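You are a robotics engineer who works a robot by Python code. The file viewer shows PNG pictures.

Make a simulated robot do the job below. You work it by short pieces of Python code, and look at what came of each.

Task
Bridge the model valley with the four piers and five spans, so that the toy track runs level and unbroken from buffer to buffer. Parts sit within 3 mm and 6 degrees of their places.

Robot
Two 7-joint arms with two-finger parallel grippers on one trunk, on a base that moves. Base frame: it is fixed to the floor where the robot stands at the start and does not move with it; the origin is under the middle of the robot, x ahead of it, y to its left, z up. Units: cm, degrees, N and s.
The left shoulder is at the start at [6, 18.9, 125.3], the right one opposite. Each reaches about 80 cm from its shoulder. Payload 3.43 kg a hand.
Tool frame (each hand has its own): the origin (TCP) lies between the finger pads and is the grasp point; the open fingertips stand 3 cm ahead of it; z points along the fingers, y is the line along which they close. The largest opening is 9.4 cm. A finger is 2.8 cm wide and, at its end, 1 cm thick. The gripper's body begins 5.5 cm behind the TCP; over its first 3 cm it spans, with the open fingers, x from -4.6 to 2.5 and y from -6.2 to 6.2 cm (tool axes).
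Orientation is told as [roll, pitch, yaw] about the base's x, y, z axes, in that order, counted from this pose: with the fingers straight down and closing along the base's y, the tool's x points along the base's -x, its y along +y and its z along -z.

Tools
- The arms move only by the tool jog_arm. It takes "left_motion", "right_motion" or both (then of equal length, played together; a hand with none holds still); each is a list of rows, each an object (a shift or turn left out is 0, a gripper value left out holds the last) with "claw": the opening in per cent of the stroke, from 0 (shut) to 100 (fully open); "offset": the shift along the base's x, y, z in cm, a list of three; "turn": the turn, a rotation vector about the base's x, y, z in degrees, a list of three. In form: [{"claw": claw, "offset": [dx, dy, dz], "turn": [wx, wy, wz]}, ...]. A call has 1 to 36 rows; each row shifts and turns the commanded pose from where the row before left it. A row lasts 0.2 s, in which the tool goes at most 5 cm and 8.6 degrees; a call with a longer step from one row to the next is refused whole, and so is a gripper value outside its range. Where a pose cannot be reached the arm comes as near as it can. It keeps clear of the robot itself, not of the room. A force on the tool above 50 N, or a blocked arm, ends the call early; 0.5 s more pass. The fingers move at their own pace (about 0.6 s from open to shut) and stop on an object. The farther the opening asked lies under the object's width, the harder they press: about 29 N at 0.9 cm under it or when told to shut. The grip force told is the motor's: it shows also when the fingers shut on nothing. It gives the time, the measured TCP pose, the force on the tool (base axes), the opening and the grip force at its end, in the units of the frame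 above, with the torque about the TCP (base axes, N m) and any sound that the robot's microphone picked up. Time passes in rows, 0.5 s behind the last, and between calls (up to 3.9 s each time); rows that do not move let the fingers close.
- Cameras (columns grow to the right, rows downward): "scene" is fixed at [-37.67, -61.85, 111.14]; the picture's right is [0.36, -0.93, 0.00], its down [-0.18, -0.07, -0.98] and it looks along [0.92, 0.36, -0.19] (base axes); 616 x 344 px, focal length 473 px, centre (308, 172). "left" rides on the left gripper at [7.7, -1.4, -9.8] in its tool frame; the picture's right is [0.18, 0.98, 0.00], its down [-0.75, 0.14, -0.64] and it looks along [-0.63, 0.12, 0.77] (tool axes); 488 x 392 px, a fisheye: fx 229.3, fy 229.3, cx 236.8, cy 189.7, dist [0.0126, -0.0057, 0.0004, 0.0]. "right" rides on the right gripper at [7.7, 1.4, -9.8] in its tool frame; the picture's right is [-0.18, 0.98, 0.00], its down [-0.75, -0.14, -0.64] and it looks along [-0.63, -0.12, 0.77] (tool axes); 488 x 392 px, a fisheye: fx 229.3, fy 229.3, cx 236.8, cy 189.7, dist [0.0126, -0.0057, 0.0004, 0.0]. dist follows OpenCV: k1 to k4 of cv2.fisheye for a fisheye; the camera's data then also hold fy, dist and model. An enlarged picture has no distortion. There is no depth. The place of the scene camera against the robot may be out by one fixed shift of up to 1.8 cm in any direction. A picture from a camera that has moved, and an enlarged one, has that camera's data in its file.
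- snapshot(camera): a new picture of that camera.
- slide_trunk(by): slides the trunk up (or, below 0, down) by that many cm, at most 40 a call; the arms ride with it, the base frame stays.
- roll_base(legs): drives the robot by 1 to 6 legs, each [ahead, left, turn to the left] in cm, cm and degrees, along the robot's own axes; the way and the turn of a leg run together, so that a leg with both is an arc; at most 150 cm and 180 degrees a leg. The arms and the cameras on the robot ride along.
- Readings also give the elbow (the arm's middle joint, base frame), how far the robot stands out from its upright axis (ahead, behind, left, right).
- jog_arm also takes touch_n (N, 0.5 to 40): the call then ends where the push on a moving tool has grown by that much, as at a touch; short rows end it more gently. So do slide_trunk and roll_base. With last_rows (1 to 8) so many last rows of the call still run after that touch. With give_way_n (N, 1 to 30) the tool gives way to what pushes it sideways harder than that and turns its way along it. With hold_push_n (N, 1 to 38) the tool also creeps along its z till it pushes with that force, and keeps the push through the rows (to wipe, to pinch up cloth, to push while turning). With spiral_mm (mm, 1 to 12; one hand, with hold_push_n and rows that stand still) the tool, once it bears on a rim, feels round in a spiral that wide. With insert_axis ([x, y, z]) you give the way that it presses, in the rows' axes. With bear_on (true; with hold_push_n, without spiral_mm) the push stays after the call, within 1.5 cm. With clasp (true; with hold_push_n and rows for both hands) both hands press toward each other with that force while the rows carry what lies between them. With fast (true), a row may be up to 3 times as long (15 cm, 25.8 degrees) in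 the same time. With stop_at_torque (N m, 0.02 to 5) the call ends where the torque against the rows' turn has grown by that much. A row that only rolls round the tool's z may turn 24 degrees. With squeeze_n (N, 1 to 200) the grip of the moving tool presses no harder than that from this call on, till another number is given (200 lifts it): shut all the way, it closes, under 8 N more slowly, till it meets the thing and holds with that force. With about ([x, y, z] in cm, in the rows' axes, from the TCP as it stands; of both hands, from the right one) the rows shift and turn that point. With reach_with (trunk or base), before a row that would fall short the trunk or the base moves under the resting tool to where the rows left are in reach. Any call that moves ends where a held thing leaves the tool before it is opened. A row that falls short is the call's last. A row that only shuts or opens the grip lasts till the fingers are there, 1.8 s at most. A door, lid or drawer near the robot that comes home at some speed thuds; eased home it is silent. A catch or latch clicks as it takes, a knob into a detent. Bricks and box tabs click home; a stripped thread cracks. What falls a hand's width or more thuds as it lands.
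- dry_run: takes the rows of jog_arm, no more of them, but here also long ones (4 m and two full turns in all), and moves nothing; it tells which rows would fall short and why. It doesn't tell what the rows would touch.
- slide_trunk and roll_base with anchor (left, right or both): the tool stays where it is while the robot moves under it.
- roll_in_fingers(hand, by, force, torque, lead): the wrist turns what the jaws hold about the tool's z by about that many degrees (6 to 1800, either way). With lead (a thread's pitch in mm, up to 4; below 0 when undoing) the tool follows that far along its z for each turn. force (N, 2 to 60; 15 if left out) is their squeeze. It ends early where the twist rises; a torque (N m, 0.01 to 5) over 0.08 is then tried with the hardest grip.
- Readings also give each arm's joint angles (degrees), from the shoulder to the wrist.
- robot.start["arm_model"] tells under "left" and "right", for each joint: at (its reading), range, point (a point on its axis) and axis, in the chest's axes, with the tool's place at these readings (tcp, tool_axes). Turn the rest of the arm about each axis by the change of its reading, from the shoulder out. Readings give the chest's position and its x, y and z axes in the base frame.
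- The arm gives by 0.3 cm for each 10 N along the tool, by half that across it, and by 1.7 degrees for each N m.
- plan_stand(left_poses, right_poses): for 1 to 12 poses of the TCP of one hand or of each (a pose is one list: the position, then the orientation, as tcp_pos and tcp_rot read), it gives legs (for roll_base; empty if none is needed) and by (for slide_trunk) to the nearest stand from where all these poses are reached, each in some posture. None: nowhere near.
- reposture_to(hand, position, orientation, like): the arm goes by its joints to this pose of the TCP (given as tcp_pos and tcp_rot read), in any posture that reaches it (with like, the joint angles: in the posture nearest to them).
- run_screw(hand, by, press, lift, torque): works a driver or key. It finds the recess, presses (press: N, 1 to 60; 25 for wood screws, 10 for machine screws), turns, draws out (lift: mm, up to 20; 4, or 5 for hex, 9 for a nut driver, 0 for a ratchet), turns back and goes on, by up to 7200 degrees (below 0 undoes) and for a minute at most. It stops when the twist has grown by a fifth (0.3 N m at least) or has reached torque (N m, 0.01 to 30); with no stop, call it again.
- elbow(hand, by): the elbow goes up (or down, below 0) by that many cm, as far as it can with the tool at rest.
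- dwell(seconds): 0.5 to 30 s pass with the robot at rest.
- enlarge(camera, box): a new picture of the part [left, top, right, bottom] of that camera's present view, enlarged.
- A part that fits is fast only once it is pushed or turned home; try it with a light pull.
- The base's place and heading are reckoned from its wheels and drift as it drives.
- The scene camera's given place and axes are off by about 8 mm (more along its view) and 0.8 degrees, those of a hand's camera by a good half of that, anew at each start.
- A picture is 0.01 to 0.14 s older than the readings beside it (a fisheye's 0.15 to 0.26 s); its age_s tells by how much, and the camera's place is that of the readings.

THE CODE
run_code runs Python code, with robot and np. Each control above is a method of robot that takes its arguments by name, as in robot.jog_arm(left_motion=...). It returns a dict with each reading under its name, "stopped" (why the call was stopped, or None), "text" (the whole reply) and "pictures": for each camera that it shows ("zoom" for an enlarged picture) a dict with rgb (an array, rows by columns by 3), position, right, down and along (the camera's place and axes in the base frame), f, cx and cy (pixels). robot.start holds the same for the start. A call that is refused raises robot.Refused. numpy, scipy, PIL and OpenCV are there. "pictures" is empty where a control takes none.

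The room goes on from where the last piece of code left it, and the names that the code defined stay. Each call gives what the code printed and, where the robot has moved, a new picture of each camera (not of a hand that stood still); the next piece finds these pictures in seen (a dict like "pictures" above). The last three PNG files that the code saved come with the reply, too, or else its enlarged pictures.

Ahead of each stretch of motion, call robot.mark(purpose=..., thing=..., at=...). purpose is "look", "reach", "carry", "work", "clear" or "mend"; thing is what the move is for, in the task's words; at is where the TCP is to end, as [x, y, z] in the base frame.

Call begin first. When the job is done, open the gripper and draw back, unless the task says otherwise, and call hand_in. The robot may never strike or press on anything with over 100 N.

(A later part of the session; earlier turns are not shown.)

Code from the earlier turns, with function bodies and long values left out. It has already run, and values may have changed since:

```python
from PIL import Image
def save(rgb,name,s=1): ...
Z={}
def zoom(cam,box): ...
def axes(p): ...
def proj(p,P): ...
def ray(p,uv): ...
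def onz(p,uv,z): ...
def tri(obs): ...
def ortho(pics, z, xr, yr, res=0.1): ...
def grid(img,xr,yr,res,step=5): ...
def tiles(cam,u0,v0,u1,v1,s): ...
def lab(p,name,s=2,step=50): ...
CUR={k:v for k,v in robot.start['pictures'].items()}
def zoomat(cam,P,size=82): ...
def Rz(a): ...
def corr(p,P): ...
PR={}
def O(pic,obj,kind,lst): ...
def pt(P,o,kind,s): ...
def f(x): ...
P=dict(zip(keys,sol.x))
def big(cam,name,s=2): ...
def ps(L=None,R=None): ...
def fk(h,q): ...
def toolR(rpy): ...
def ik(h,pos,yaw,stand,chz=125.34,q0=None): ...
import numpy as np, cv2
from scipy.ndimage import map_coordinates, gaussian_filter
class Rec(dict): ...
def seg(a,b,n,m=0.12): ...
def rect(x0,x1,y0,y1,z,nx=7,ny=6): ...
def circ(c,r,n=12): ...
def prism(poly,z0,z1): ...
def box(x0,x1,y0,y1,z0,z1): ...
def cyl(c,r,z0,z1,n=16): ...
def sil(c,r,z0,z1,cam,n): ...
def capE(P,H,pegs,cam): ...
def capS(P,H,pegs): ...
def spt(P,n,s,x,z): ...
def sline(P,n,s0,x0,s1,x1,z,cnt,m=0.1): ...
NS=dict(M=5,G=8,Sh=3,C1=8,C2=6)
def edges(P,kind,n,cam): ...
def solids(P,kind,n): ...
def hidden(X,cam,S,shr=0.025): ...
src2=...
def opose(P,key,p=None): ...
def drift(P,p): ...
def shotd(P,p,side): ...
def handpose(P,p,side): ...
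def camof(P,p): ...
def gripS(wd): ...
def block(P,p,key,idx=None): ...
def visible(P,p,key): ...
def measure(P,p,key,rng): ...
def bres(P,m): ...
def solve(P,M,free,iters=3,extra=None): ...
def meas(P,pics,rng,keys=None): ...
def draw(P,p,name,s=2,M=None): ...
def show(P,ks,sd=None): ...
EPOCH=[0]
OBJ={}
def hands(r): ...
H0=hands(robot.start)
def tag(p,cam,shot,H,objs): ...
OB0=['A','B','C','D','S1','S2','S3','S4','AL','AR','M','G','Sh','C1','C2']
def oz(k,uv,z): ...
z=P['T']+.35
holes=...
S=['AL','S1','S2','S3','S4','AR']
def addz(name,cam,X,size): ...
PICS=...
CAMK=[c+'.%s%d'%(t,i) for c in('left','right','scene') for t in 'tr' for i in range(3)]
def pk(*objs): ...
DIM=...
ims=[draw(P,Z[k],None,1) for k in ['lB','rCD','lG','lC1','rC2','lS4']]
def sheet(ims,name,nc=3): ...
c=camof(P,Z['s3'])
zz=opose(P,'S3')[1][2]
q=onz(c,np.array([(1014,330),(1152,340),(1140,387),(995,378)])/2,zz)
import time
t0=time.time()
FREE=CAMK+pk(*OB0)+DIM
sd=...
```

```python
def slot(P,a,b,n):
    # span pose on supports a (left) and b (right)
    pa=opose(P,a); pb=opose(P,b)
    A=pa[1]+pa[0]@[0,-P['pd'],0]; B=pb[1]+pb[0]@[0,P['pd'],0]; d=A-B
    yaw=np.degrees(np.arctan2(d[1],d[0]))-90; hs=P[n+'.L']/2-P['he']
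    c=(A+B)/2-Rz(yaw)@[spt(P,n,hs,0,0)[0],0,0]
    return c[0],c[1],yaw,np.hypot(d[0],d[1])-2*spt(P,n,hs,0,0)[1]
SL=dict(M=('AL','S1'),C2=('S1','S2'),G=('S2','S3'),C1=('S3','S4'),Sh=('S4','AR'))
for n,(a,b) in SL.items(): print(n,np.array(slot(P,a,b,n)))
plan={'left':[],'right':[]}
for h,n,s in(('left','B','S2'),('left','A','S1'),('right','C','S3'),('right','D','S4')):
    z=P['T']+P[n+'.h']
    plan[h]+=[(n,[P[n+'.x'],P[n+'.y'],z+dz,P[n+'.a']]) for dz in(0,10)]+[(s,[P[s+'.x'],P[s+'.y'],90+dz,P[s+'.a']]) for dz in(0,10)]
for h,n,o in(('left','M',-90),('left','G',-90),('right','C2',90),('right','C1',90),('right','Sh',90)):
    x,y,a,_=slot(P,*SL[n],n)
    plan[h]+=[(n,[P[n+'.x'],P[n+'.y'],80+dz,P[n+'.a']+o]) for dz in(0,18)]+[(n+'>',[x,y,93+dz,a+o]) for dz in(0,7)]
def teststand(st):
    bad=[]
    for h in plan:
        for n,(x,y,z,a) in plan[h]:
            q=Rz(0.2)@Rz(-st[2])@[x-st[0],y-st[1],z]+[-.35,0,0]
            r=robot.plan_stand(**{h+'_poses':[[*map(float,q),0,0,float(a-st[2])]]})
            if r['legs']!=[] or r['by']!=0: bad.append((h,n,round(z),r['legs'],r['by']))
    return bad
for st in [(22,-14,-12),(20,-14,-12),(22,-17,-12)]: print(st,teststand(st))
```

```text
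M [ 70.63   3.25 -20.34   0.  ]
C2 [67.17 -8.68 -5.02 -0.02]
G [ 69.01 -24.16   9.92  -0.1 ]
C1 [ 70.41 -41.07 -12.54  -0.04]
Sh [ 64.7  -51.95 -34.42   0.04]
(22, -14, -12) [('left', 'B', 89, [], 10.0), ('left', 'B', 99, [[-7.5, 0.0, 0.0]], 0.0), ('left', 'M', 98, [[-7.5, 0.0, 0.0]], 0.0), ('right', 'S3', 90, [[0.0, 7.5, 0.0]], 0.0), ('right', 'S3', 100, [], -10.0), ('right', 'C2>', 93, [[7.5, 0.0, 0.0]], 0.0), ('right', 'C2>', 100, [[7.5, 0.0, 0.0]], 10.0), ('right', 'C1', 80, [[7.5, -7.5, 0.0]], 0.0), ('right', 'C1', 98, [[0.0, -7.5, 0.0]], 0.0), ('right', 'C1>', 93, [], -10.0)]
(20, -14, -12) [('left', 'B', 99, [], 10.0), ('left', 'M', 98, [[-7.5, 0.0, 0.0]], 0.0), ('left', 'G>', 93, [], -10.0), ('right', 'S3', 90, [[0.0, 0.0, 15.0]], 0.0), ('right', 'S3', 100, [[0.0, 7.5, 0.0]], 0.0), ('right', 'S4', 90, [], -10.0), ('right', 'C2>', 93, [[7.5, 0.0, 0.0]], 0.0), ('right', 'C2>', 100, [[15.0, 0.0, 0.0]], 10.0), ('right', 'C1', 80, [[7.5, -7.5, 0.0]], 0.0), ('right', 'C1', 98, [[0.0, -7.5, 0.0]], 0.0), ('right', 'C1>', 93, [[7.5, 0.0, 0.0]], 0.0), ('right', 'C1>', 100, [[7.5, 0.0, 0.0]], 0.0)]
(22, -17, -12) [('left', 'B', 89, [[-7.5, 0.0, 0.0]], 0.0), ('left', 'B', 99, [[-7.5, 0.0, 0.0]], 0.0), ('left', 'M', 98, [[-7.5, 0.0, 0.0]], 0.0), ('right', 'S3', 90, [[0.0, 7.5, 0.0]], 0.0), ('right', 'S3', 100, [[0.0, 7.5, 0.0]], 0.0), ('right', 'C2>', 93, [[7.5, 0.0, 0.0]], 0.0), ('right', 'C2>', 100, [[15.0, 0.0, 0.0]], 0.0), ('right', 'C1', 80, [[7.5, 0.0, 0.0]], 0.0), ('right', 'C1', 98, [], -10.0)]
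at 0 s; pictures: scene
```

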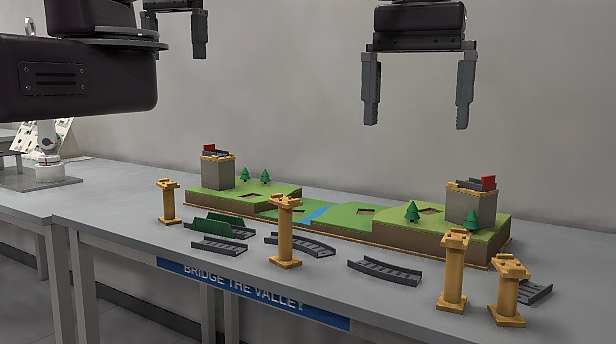

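```python
def rel(st,p):
    q=Rz(0.2)@Rz(-st[2])@[p[0]-st[0],p[1]-st[1],p[2]]+[-.35,0,0]; return np.array([*q,p[3]-st[2]])
st=(22,-14,-12)
def dr(h,pts,start):
    rows=[];c=np.array(start,float)
    for p in pts:
        rows.append(dict(offset=list(map(float,p[:3]-c[:3])),turn=[0,0,float(p[3]-c[3])])); c=p
    return robot.dry_run(**{h+'_motion':rows})['text']
L0=[34.41,-6.49,117.19,0]
for n,p in plan['left']:
    if n in('B','M'): print(n,rel(st,p),dr('left',[rel(st,p)],L0),'\n')
```

```text
B [19.13 -7.74 89.33 73.53] left hand would fall short: row 1 (row 1: the arm would meet the robot's body; short by 1.2 cm and 3.0 degrees; the last pose is in reach with the trunk moved by 15.0 cm; with reach_with the robot looks for a place from which the rows are in reach) 

B [19.13 -7.74 99.33 73.53] left hand would fall short: row 1 (row 1: the arm would meet the robot's body; short by 4.7 cm and 15.0 degrees; the last pose is in reach with the trunk moved by -20.0 cm; with reach_with the robot looks for a place from which the rows are in reach) 

M [ 17.41   8.1   80.   -83.96] left hand would fall short: row 1 (row 1: the arm would meet the robot's body; short by 19.9 cm and 39.0 degrees; another posture of the arm reaches the last pose; with reach_with the robot looks for a place from which the rows are in reach) 

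M [ 17.41   8.1   98.   -83.96] left hand would fall short: row 1 (row 1: the arm would meet the robot's body; short by 10.6 cm and 30.0 degrees; no clear posture reaches the last pose from here; it does with the base -7.1 cm ahead and 7.1 to the left; with reach_with the robot looks for a place from which the rows are in reach)
at 0 s; pictures: scene
```

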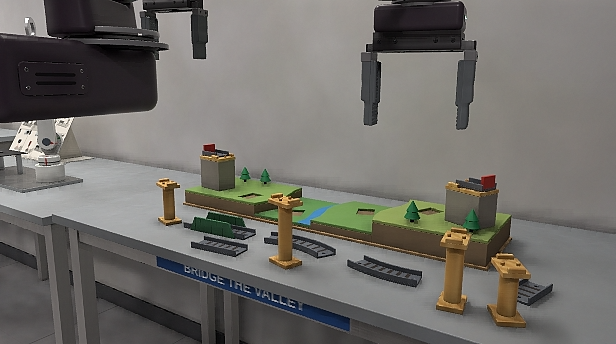

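```python
def stand(n0,l0,a=-12): 
    q=Rz(-12)@[n0,l0,0]; return (q[0],q[1],a)
R0=[17.36,-52.91,108.54,0]
def job(n,o,h):
    if n in 'ABCD':
        s=dict(A='S1',B='S2',C='S3',D='S4')[n]; z=P['T']+P[n+'.h']
        g=np.array([P[n+'.x'],P[n+'.y'],z,P[n+'.a']+o]); t=np.array([P[s+'.x'],P[s+'.y'],90,P[s+'.a']+o]); up=8; up2=8
    else:
        x,y,a,_=slot(P,*SL[n],n); g=np.array([P[n+'.x'],P[n+'.y'],80,P[n+'.a']+o]); t=np.array([x,y,93.2,a+o]); up=8; up2=5
    return [g+[0,0,up,0],g,g+[0,0,up,0],t+[0,0,up2,0],t]
def test(st,n,o,h):
    pts=[np.array([38,25 if h=='left' else -25,105,0.])]+[rel(st,p) for p in job(n,o,h)]
    oth=[np.array([30,-45 if h=='left' else 45,110,0.])]*len(pts)
    def rows(pts,c):
        out=[];c=np.array(c,float)
        for p in pts: out.append(dict(offset=list(map(float,p[:3]-c[:3])),turn=[0,0,float(p[3]-c[3])])); c=p
        return out
    kw=dict(left_motion=rows(pts if h=='left' else oth,L0),right_motion=rows(oth if h=='left' else pts,R0))
    t=robot.dry_run(**kw)['text']
    return t
cands=[('A',0,'left'),('B',0,'left'),('B',0,'right'),('C',0,'right'),('D',0,'right'),('M',-90,'left'),('M',90,'left'),('G',-90,'left'),('G',90,'left'),('C2',90,'right'),('C2',-90,'left'),('C1',90,'right'),('Sh',90,'right')]
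t0=time.time()
for c in cands: print(c,test(stand(20,-8),*c)[:330])
print(time.time()-t0)
```

```text
('A', 0, 'left') every row is in reach
('B', 0, 'left') every row is in reach
('B', 0, 'right') every row is in reach
('C', 0, 'right') every row is in reach
('D', 0, 'right') every row is in reach
('M', -90, 'left') every row is in reach
('M', 90, 'left') every row is in reach
('G', -90, 'left') every row is in reach
('G', 90, 'left') every row is in reach
('C2', 90, 'right') every row is in reach
('C2', -90, 'left') every row is in reach
('C1', 90, 'right') every row is in reach
('Sh', 90, 'right') every row is in reach
4.099257469177246
at 0 s; pictures: scene
```

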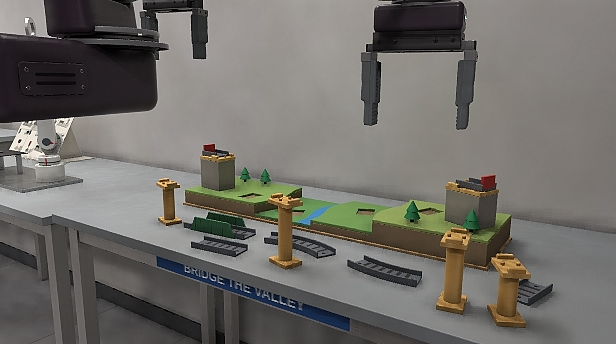

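```python
for n0,l0 in [(18,-8),(19,-8),(21,-8),(22,-8),(23,-8),(21,-6),(21,-10),(22,-11),(22,-5)]:
    bad=[(c,t[:90]) for c in cands for t in [test(stand(n0,l0),*c)] if not t.startswith('every')]
    print(n0,l0,np.round(stand(n0,l0),1),bad)
```

```text
18 -8 [ 15.9 -11.6 -12. ] []
19 -8 [ 16.9 -11.8 -12. ] []
21 -8 [ 18.9 -12.2 -12. ] []
22 -8 [ 19.9 -12.4 -12. ] [(('B', 0, 'right'), "right hand would fall short: row 2, 3, 4 (row 2: the arm would meet the robot's body; shor")]
23 -8 [ 20.8 -12.6 -12. ] [(('B', 0, 'left'), "left hand would fall short: row 2, 3, 4 (row 2: the arm would meet the robot's body; short"), (('B', 0, 'right'), "right hand would fall short: row 2, 3, 4 (row 2: the arm would meet the robot's body; shor"), (('M', -90, 'left'), "left hand would fall short: row 2, 3, 4 (row 2: the arm would meet the robot's body; short"), (('M', 90, 'left'), "left hand would fall short: row 2, 3, 4 (row 2: the arm would meet the robot's body; short")]
21 -6 [ 19.3 -10.2 -12. ] [(('C2', -90, 'left'), "left hand would fall short: row 3 (row 3: the arm would meet the robot's body; short by 1.")]
21 -10 [ 18.5 -14.1 -12. ] []
22 -11 [ 19.2 -15.3 -12. ] [(('B', 0, 'right'), "right hand would fall short: row 2, 3, 4 (row 2: the arm would meet the robot's body; shor")]
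22 -5 [ 20.5  -9.5 -12. ] [(('B', 0, 'right'), "right hand would fall short: row 2, 3, 4 (row 2: the arm would meet the robot's body; shor"), (('C2', -90, 'left'), "left hand would fall short: row 3 (row 3: the arm would meet the robot's body; short by 1.")]
at 0 s; pictures: scene
```

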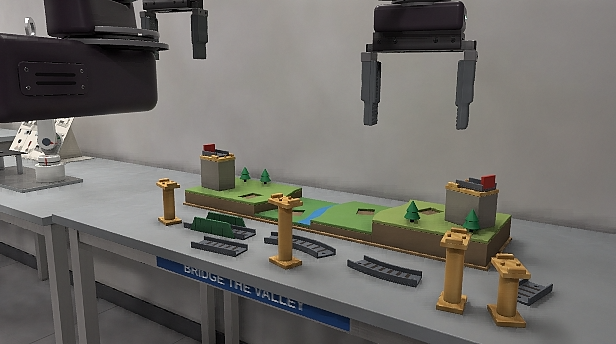

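```python
robot.mark(purpose='reach',thing='piers and spans on the table',at=[50.4,-26.1,117.2])
r=robot.roll_base(legs=[[19.3,-10.6,-12.2]]); print(r['text']); LAST=r
```

```text
t: 2.4
left_tcp_pos: [51.02, -26.32, 117.3]
left_tcp_rot: [0.2, 0.1, -12.5]
left_force: [0.2, 0.4, -0.8]
left_torque: [-0.03, -0.05, 0.07]
left_gripper_width: 9.41
left_finger_force: 0.1
left_joint angles: [-41.6, 20.7, 3.8, 106.9, 0.0, 48.6, 41.5]
left_elbow: [37.63, -7.74, 153.09]
right_tcp_pos: [24.3, -67.97, 108.53]
right_tcp_rot: [0.2, 0.1, -12.4]
right_force: [-0.5, 0.2, 0.2]
right_torque: [-0.03, 0.03, 0.02]
right_gripper_width: 9.39
right_finger_force: 0.1
right_joint angles: [71.5, 19.5, 20.8, 107.2, -0.1, 32.5, -71.4]
right_elbow: [22.24, -50.54, 150.06]
trunk travel left (down, up): [-82.5, 16.5]
robot x, y, heading: [18.38, -12.42, -12.5]
stands out: [39.9, 26.5, 27.9, 59.1]
chest position: [18.74, -12.88, 125.28]
chest axes: [[0.9766, -0.2151, -0.0005], [0.2151, 0.9766, 0.0016], [0.0001, -0.0017, 1.0]]
at 2 s; pictures: scene, right, left
```

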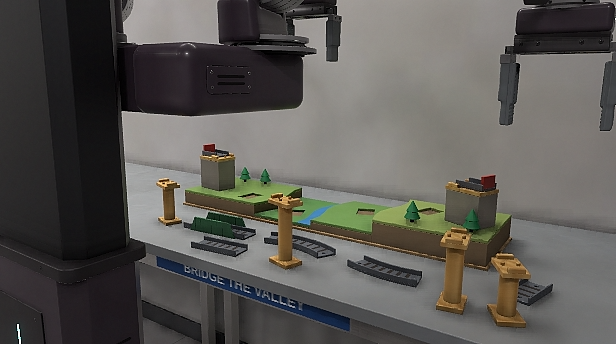

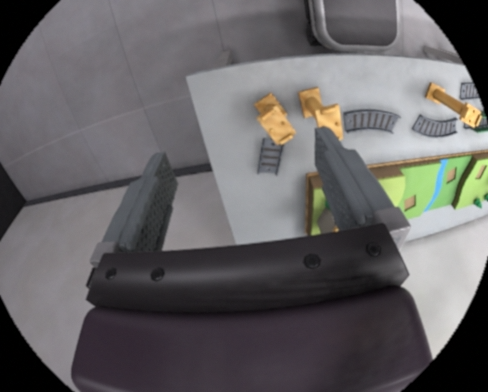

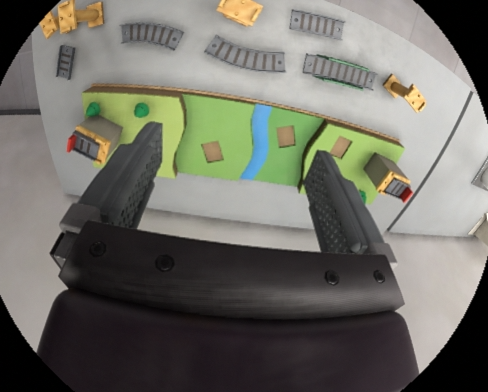

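```python
EPOCH[0]=1
for k,s in (('x',1.),('y',1.),('a',1.)): P['e0.'+k]=0.; PR['e0.'+k]=(0,s)
SHOT=[0]; SHK={}
def addshot(n,sides=('left','right')):
    for side in sides:
        s='h%d%s'%(n,side[0])
        if s+'.t0' in P: continue
        ks=[]
        for i in range(3):
            P[s+'.t%d'%i]=0.;PR[s+'.t%d'%i]=(0,.05);P[s+'.r%d'%i]=0.;PR[s+'.r%d'%i]=(0,.07); ks+=[s+'.t%d'%i,s+'.r%d'%i]
        SHK[s]=ks
addshot(0)
NOW=list(OB0)
def newshot(r,sides):
    SHOT[0]+=1; addshot(SHOT[0],sides); global HN; HN=hands(r)
    for c in list(sides)+['scene']:
        CUR[c]=tag(dict(robot.snapshot(camera=c)['pictures'][c]),c,SHOT[0],HN,list(NOW))
def zobj(cam,keys,pad=8,minsz=60,sel=None):
    p=CUR[cam]; uv=[]
    for k in keys:
        c,X,_=block(P,p,k)
        if sel is not None: X=X[sel(X)]
        uv.append(proj(c,X))
    uv=np.vstack(uv); H,W=p['rgb'].shape[:2]
    lo=np.maximum(uv.min(0)-pad,0); hi=np.minimum(uv.max(0)+pad,[W,H])
    if (hi-lo).min()<8: return None
    c=(lo+hi)/2; hs=np.maximum((hi-lo)/2,minsz/2); lo=np.maximum(c-hs,0); hi=np.minimum(c+hs,[W,H])
    z=zoom(cam,[int(lo[0]),int(lo[1]),int(hi[0]),int(hi[1])])
    return tag(z,cam,p['shot'],p['hands'],list(p['objs']))
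def shk(pics): return sorted({k for p in pics if p['cam']!='scene' for k in SHK['h%d%s'%(p['shot'],p['cam'][0])]})
newshot(LAST,('left','right'))
N1=[zobj('left',[k]) for k in ['S1','S2','S3','S4','AL','AR','A','M','G','C1','C2','B']]+[zobj('right',[k]) for k in ['C','D','Sh','C2','C1','B']]+[zobj('right',['S2','S3'])]
N1=[p for p in N1 if p]
sheet([draw(P,p,None,1) for p in N1[:12]],'a.png',4); sheet([draw(P,p,None,1) for p in N1[12:]],'b.png',4)
```

```text
at 2 s; pictures: a.png, b.png
```

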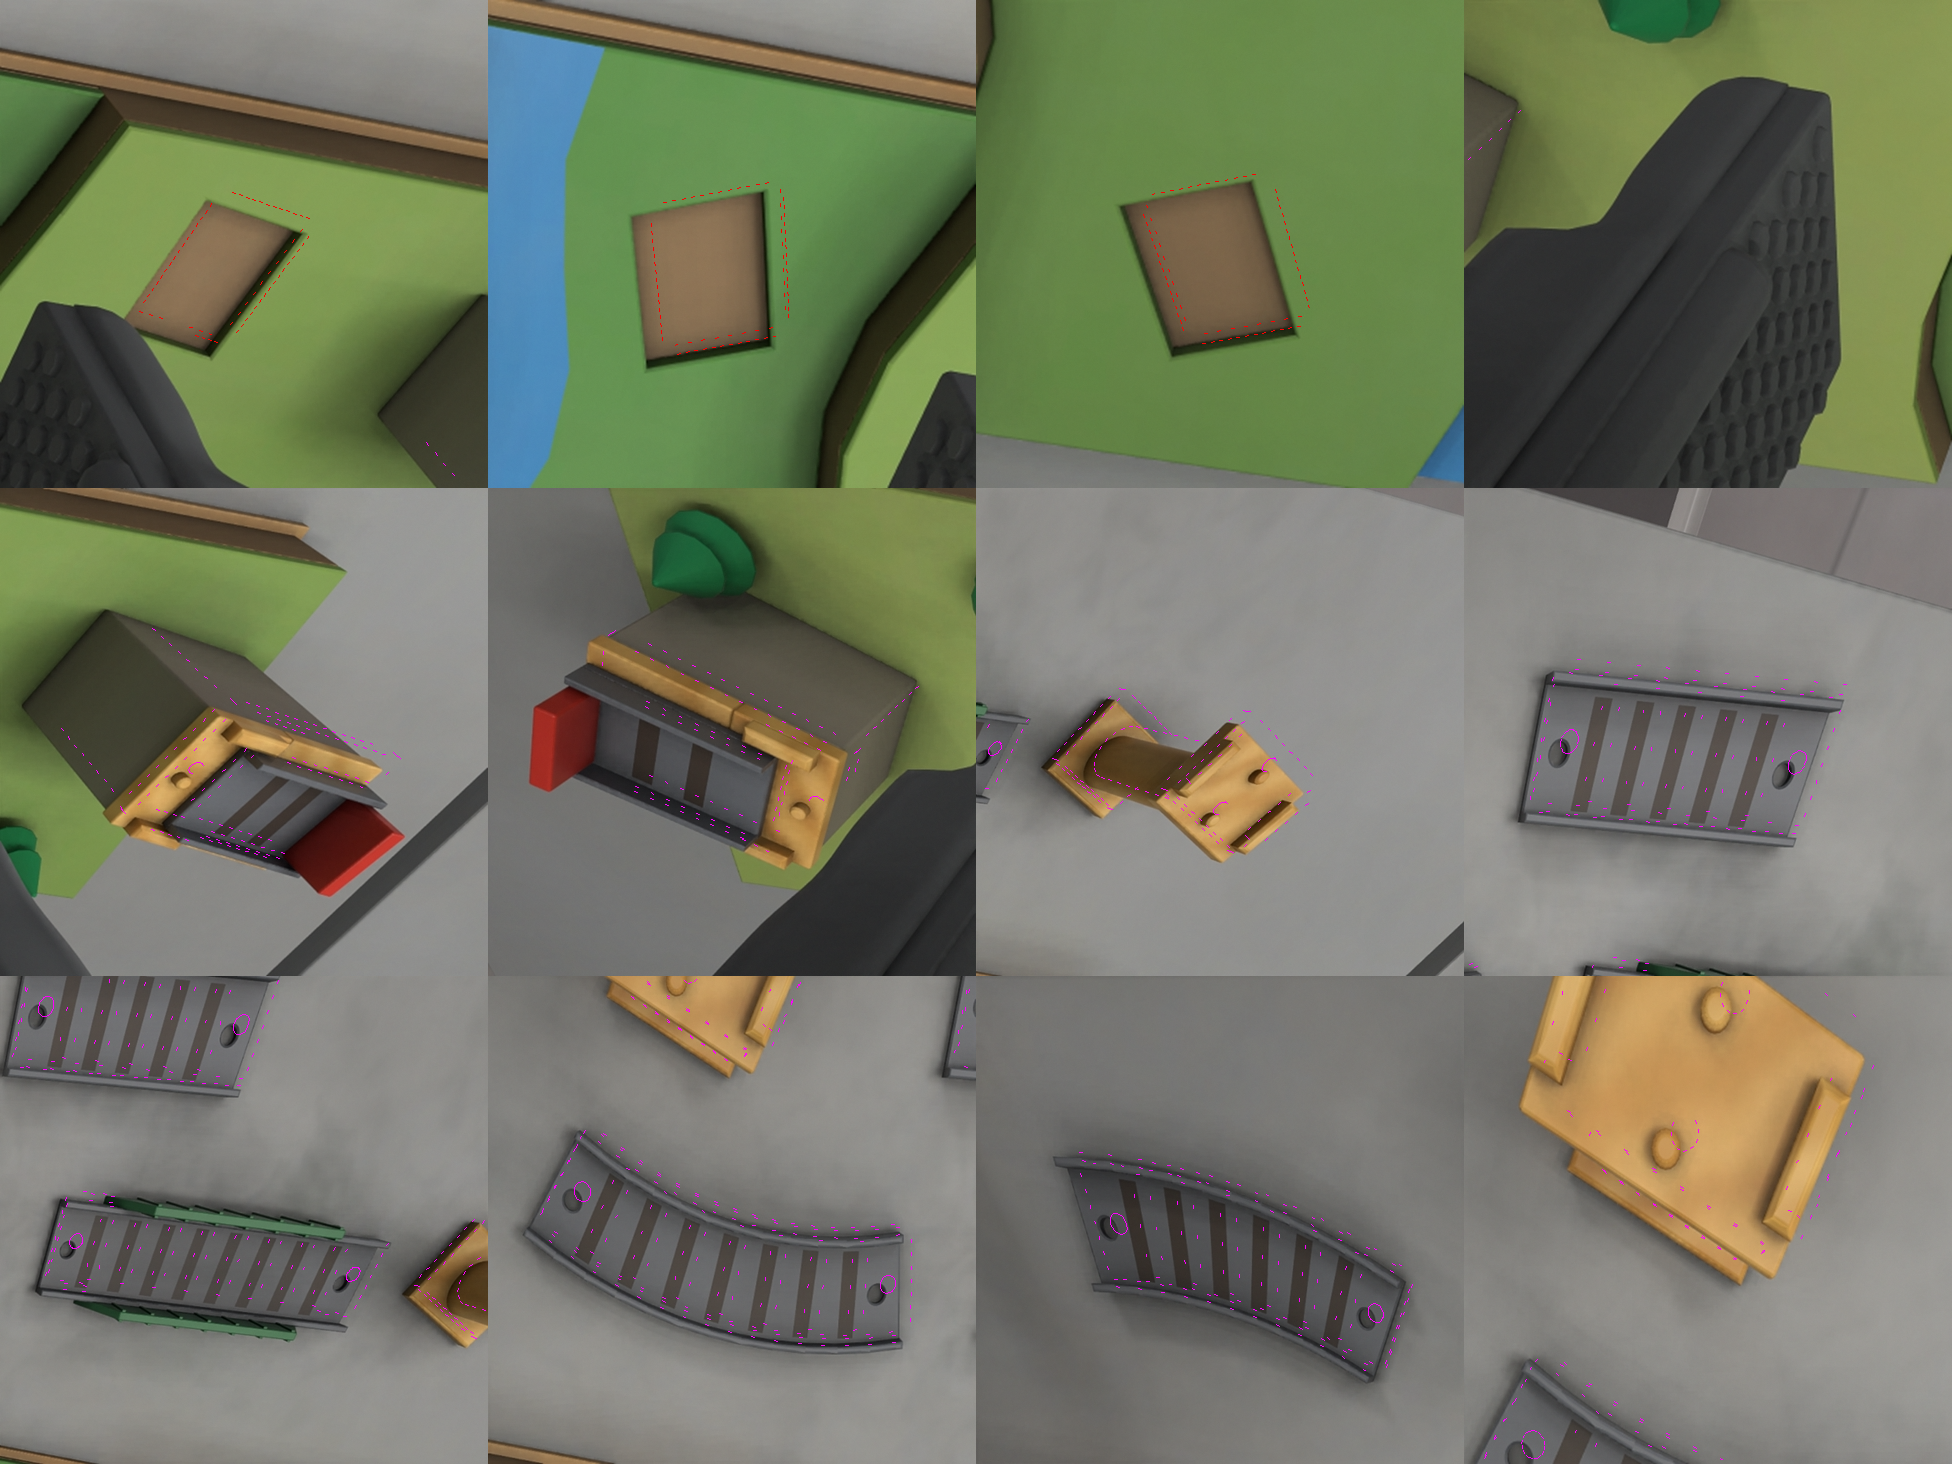

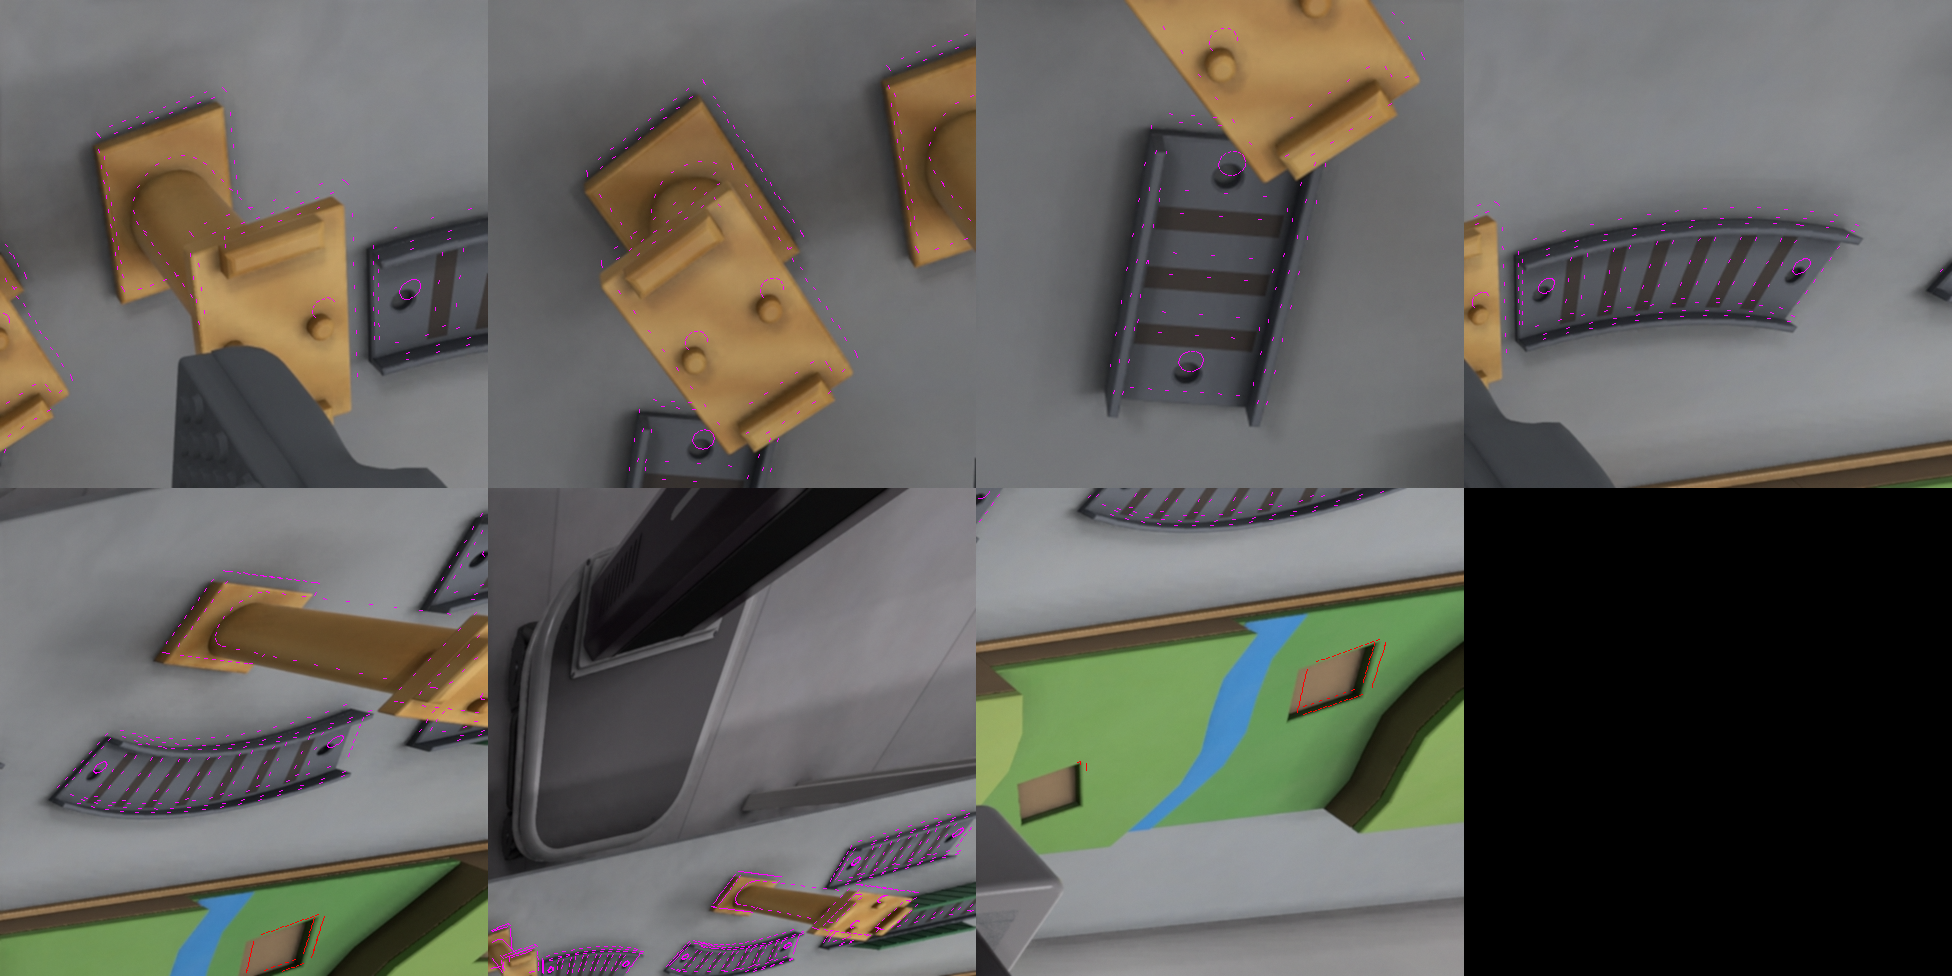

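```python
def prep(p):
    if 'sm' not in p: p['sm']=np.stack([gaussian_filter(np.sqrt(p['rgb'][...,i].astype(float)+4)*20,0.8) for i in range(3)],-1)
def coarse(P,p,key,mx):
    ok,uv,nr,sc=visible(P,p,key)
    if ok.sum()<25: return None
    prep(p)
    if 'gx' not in p: p['gy'],p['gx']=[a.astype(np.float32) for a in np.gradient(gaussian_filter(p['sm'],(1,1,0)),axis=(0,1))]
    uv,nr=uv[ok],nr[ok]; R=int(mx*np.median(sc[ok]))+1; h,w=p['rgb'].shape[:2]
    def sco(S):
        q=np.round(uv[None]+S[:,None]-.5).astype(int); ins=(q[...,0]>=0)&(q[...,0]<w)&(q[...,1]>=0)&(q[...,1]<h)
        u=np.clip(q[...,0],0,w-1); v=np.clip(q[...,1],0,h-1)
        g=np.linalg.norm(p['gx'][v,u]*nr[None,:,0,None]+p['gy'][v,u]*nr[None,:,1,None],axis=-1)
        return (np.minimum(g,8)*ins).mean(1)
    a=np.arange(-R,R+1,2 if R>14 else 1); S=np.stack(np.meshgrid(a,a),-1).reshape(-1,2); s=sco(S)
    return S[s.argmax()].astype(float)
_src=src2[src2.index('def measure'):src2.index('def bres')].replace("def measure(P,p,key,rng):","def measure(P,p,key,rng,sh=None):").replace("    if ok.sum()<4: return None\n    if 'sm'","    if ok.sum()<4: return None\n    if sh is not None: uv=uv+sh\n    if 'sm'")
exec(_src)
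def measc(P,pics,mx,rng,keys=None):
    M=[]
    for p in pics:
        for k in p['objs']:
            if (keys is None or k in keys) and k not in p.get('skip',()):
                sh=coarse(P,p,k,mx)
                if sh is not None:
                    m=measure(P,p,k,rng,sh)
                    if m: M.append(m)
    return M
N1=[p for i,p in enumerate(N1) if i not in(3,17)]
M0=meas(P,PICS,0.1)
M1=measc(P,N1,0.9,0.15)
PICS+=N1
FREE=CAMK+pk(*OB0)+DIM+['e0.x','e0.y','e0.a']+shk(PICS)
sd=solve(P,M0+M1,FREE,6)
for rng in (0.15,0.1):
    M=meas(P,PICS,rng); sd=solve(P,M,FREE,2)
    r=np.concatenate([bres(P,m) for m in M]); print(rng,len(M),len(r),np.median(np.abs(r)))
show(P,FREE,sd)
sheet([draw(P,p,None,1) for p in [N1[i] for i in (0,1,2,3,4,5,8,11,12)]],'a.png',3)
```

```text
0.15 113 8806 0.44691232229906597
0.1 113 8726 0.4378109758282758
left.t0=-0.07(0.25) left.t1=-0.03(0.23) left.t2=0.30(0.21) left.r0=-0.04(0.05) left.r1=-0.59(0.13) left.r2=-0.26(0.16) right.t0=-0.03(0.26) right.t1=0.02(0.22) right.t2=-0.28(0.21) right.r0=-0.06(0.06) right.r1=-0.02(0.13) right.r2=-0.24(0.16) scene.t0=-0.34(0.32) scene.t1=-0.25(0.27) scene.t2=-0.13(0.51) scene.r0=-0.03(0.02) scene.r1=-0.61(0.19) scene.r2=-0.47(0.04) A.x=52.95(0.33) A.y=11.22(0.46) A.a=58.54(0.23) B.x=39.74(0.23) B.y=-25.92(0.25) B.a=61.56(0.23) C.x=34.23(0.21) C.y=-57.05(0.22) C.a=-3.13(0.24) D.x=32.95(0.22) D.y=-64.80(0.25) D.a=15.58(0.24) S1.x=68.99(0.38) S1.y=-2.47(0.39) S1.a=-20.19(0.37) S2.x=67.81(0.36) S2.y=-15.73(0.32) S2.a=9.91(0.30) S3.x=70.83(0.36) S3.y=-33.28(0.26) S3.a=9.86(0.33) S4.x=67.35(0.34) S4.y=-48.79(0.24) S4.a=-35.42(0.62) AL.x=72.96(0.42) AL.y=8.21(0.46) AL.a=-20.36(0.25) AR.x=62.53(0.32) AR.y=-55.68(0.25) AR.a=-35.01(0.28) M.x=41.47(0.25) M.y=-10.12(0.33) M.a=-6.11(0.21) G.x=51.44(0.29) G.y=-3.68(0.37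) G.a=-7.92(0.21) Sh.x=43.05(0.24) Sh.y=-68.26(0.27) Sh.a=-117.50(0.23) C1.x=49.55(0.26) C1.y=-24.90(0.26) C1.a=-16.24(0.20) C2.x=41.85(0.22) C2.y=-44.47(0.21) C2.a=-18.33(0.20) T=76.98(0.38) top=90.29(0.31) cl=2.96(0.02) cw=1.86(0.01) ct=0.73(0.01) bl=2.66(0.02) bw=1.97(0.01) bt=0.79(0.01) sl=2.72(0.02) sw=2.04(0.02) sd=0.58(0.01) ri=2.28(0.02) rw=1.17(0.01) rh=0.57(0.01) pd=1.09(0.01) pr=0.28(0.00) cr=1.32(0.01) al=6.60(0.05) tl=2.85(0.02) tw=1.61(0.02) ag=0.07(0.02) w=2.16(0.02) wt=0.26(0.01) wh=1.32(0.01) dt=0.45(0.01) he=1.04(0.01) hr=0.36(0.00) zw=0.34(0.00) zl=1.69(0.01) A.h=9.64(0.07) B.h=12.43(0.09) C.h=11.04(0.08) D.h=8.27(0.06) M.L=11.34(0.08) M.p=1.66(0.01) G.L=17.77(0.13) G.p=1.87(0.01) Sh.L=8.31(0.06) Sh.p=1.86(0.02) C1.L=16.28(0.12) C1.p=1.93(0.01) C2.L=13.35(0.10) C2.p=1.74(0.01) C1.k=-4.81(0.05) C2.k=3.80(0.05) e0.x=0.45(0.13) e0.y=-0.15(0.14) e0.a=-0.16(0.06) h0l.r0=-0.10(0.05) h0l.r1=-0.04(0.05) h0l.r2=-0.08(0.06) h0l.t0=-0.05(0.05) h0l.t1=-0.05(0.04) h0l.t2=0.08(0.04) h0r.r0=-0.05(0.05) h0r.r1=0.01(0.05) h0r.r2=0.02(0.06) h0r.t0=0.05(0.05) h0r.t1=0.05(0.04) h0r.t2=-0.00(0.04) h1l.r0=0.08(0.05) h1l.r1=0.01(0.05) h1l.r2=0.07(0.06) h1l.t0=0.06(0.04) h1l.t1=0.03(0.04) h1l.t2=-0.09(0.04) h1r.r0=0.04(0.05) h1r.r1=-0.02(0.05) h1r.r2=-0.01(0.06) h1r.t0=-0.06(0.04) h1r.t1=-0.03(0.04) h1r.t2=0.01(0.04)
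at 2 s; pictures: a.png
```

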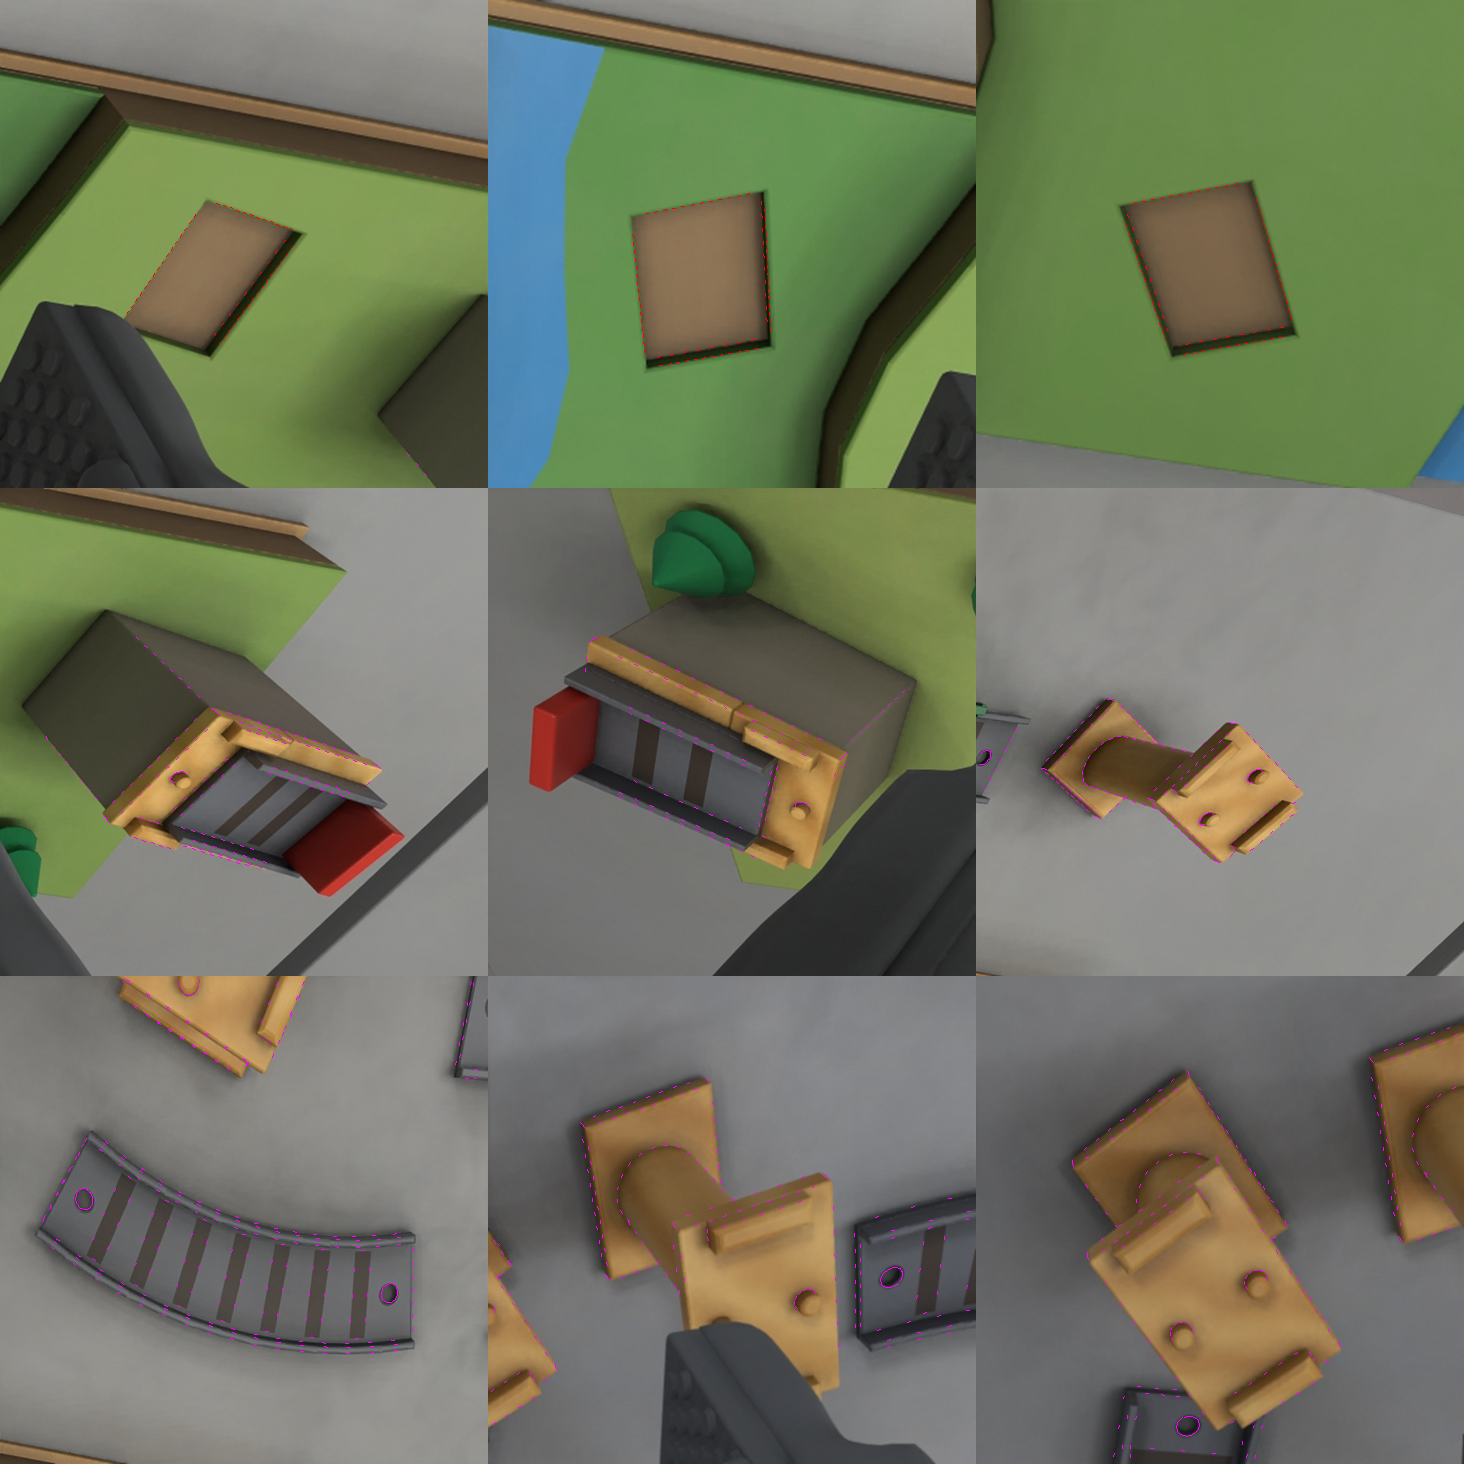

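```python
FZ={}
def fz(name,cam,u,v,s=70):
    FZ[name]=tag(zoom(cam,[int(u-s/2),int(v-s/2),int(u+s/2),int(v+s/2)]),cam,SHOT[0],HN,[])
    return Image.fromarray(FZ[name]['rgb'].astype(np.uint8))
def br(im): return Image.fromarray((255*(np.asarray(im)/255.)**0.6).astype(np.uint8))
sheet([br(i) for i in [fz('La','left',145,150),fz('Lb','left',328,178),fz('Ra','right',155,180),fz('Rb','right',333,155)]],'a.png',2)
sheet([br(i) for i in [fz('L1','left',97,248,40),fz('L2','left',165,263,40),fz('L3','left',332,277,40),fz('L4','left',378,276,40),fz('R1','right',111,273,40),fz('R2','right',157,274,40),fz('R3','right',312,261,40),fz('R4','right',374,249,40)]],'b.png',4)
```

```text
at 2 s; pictures: a.png, b.png
```

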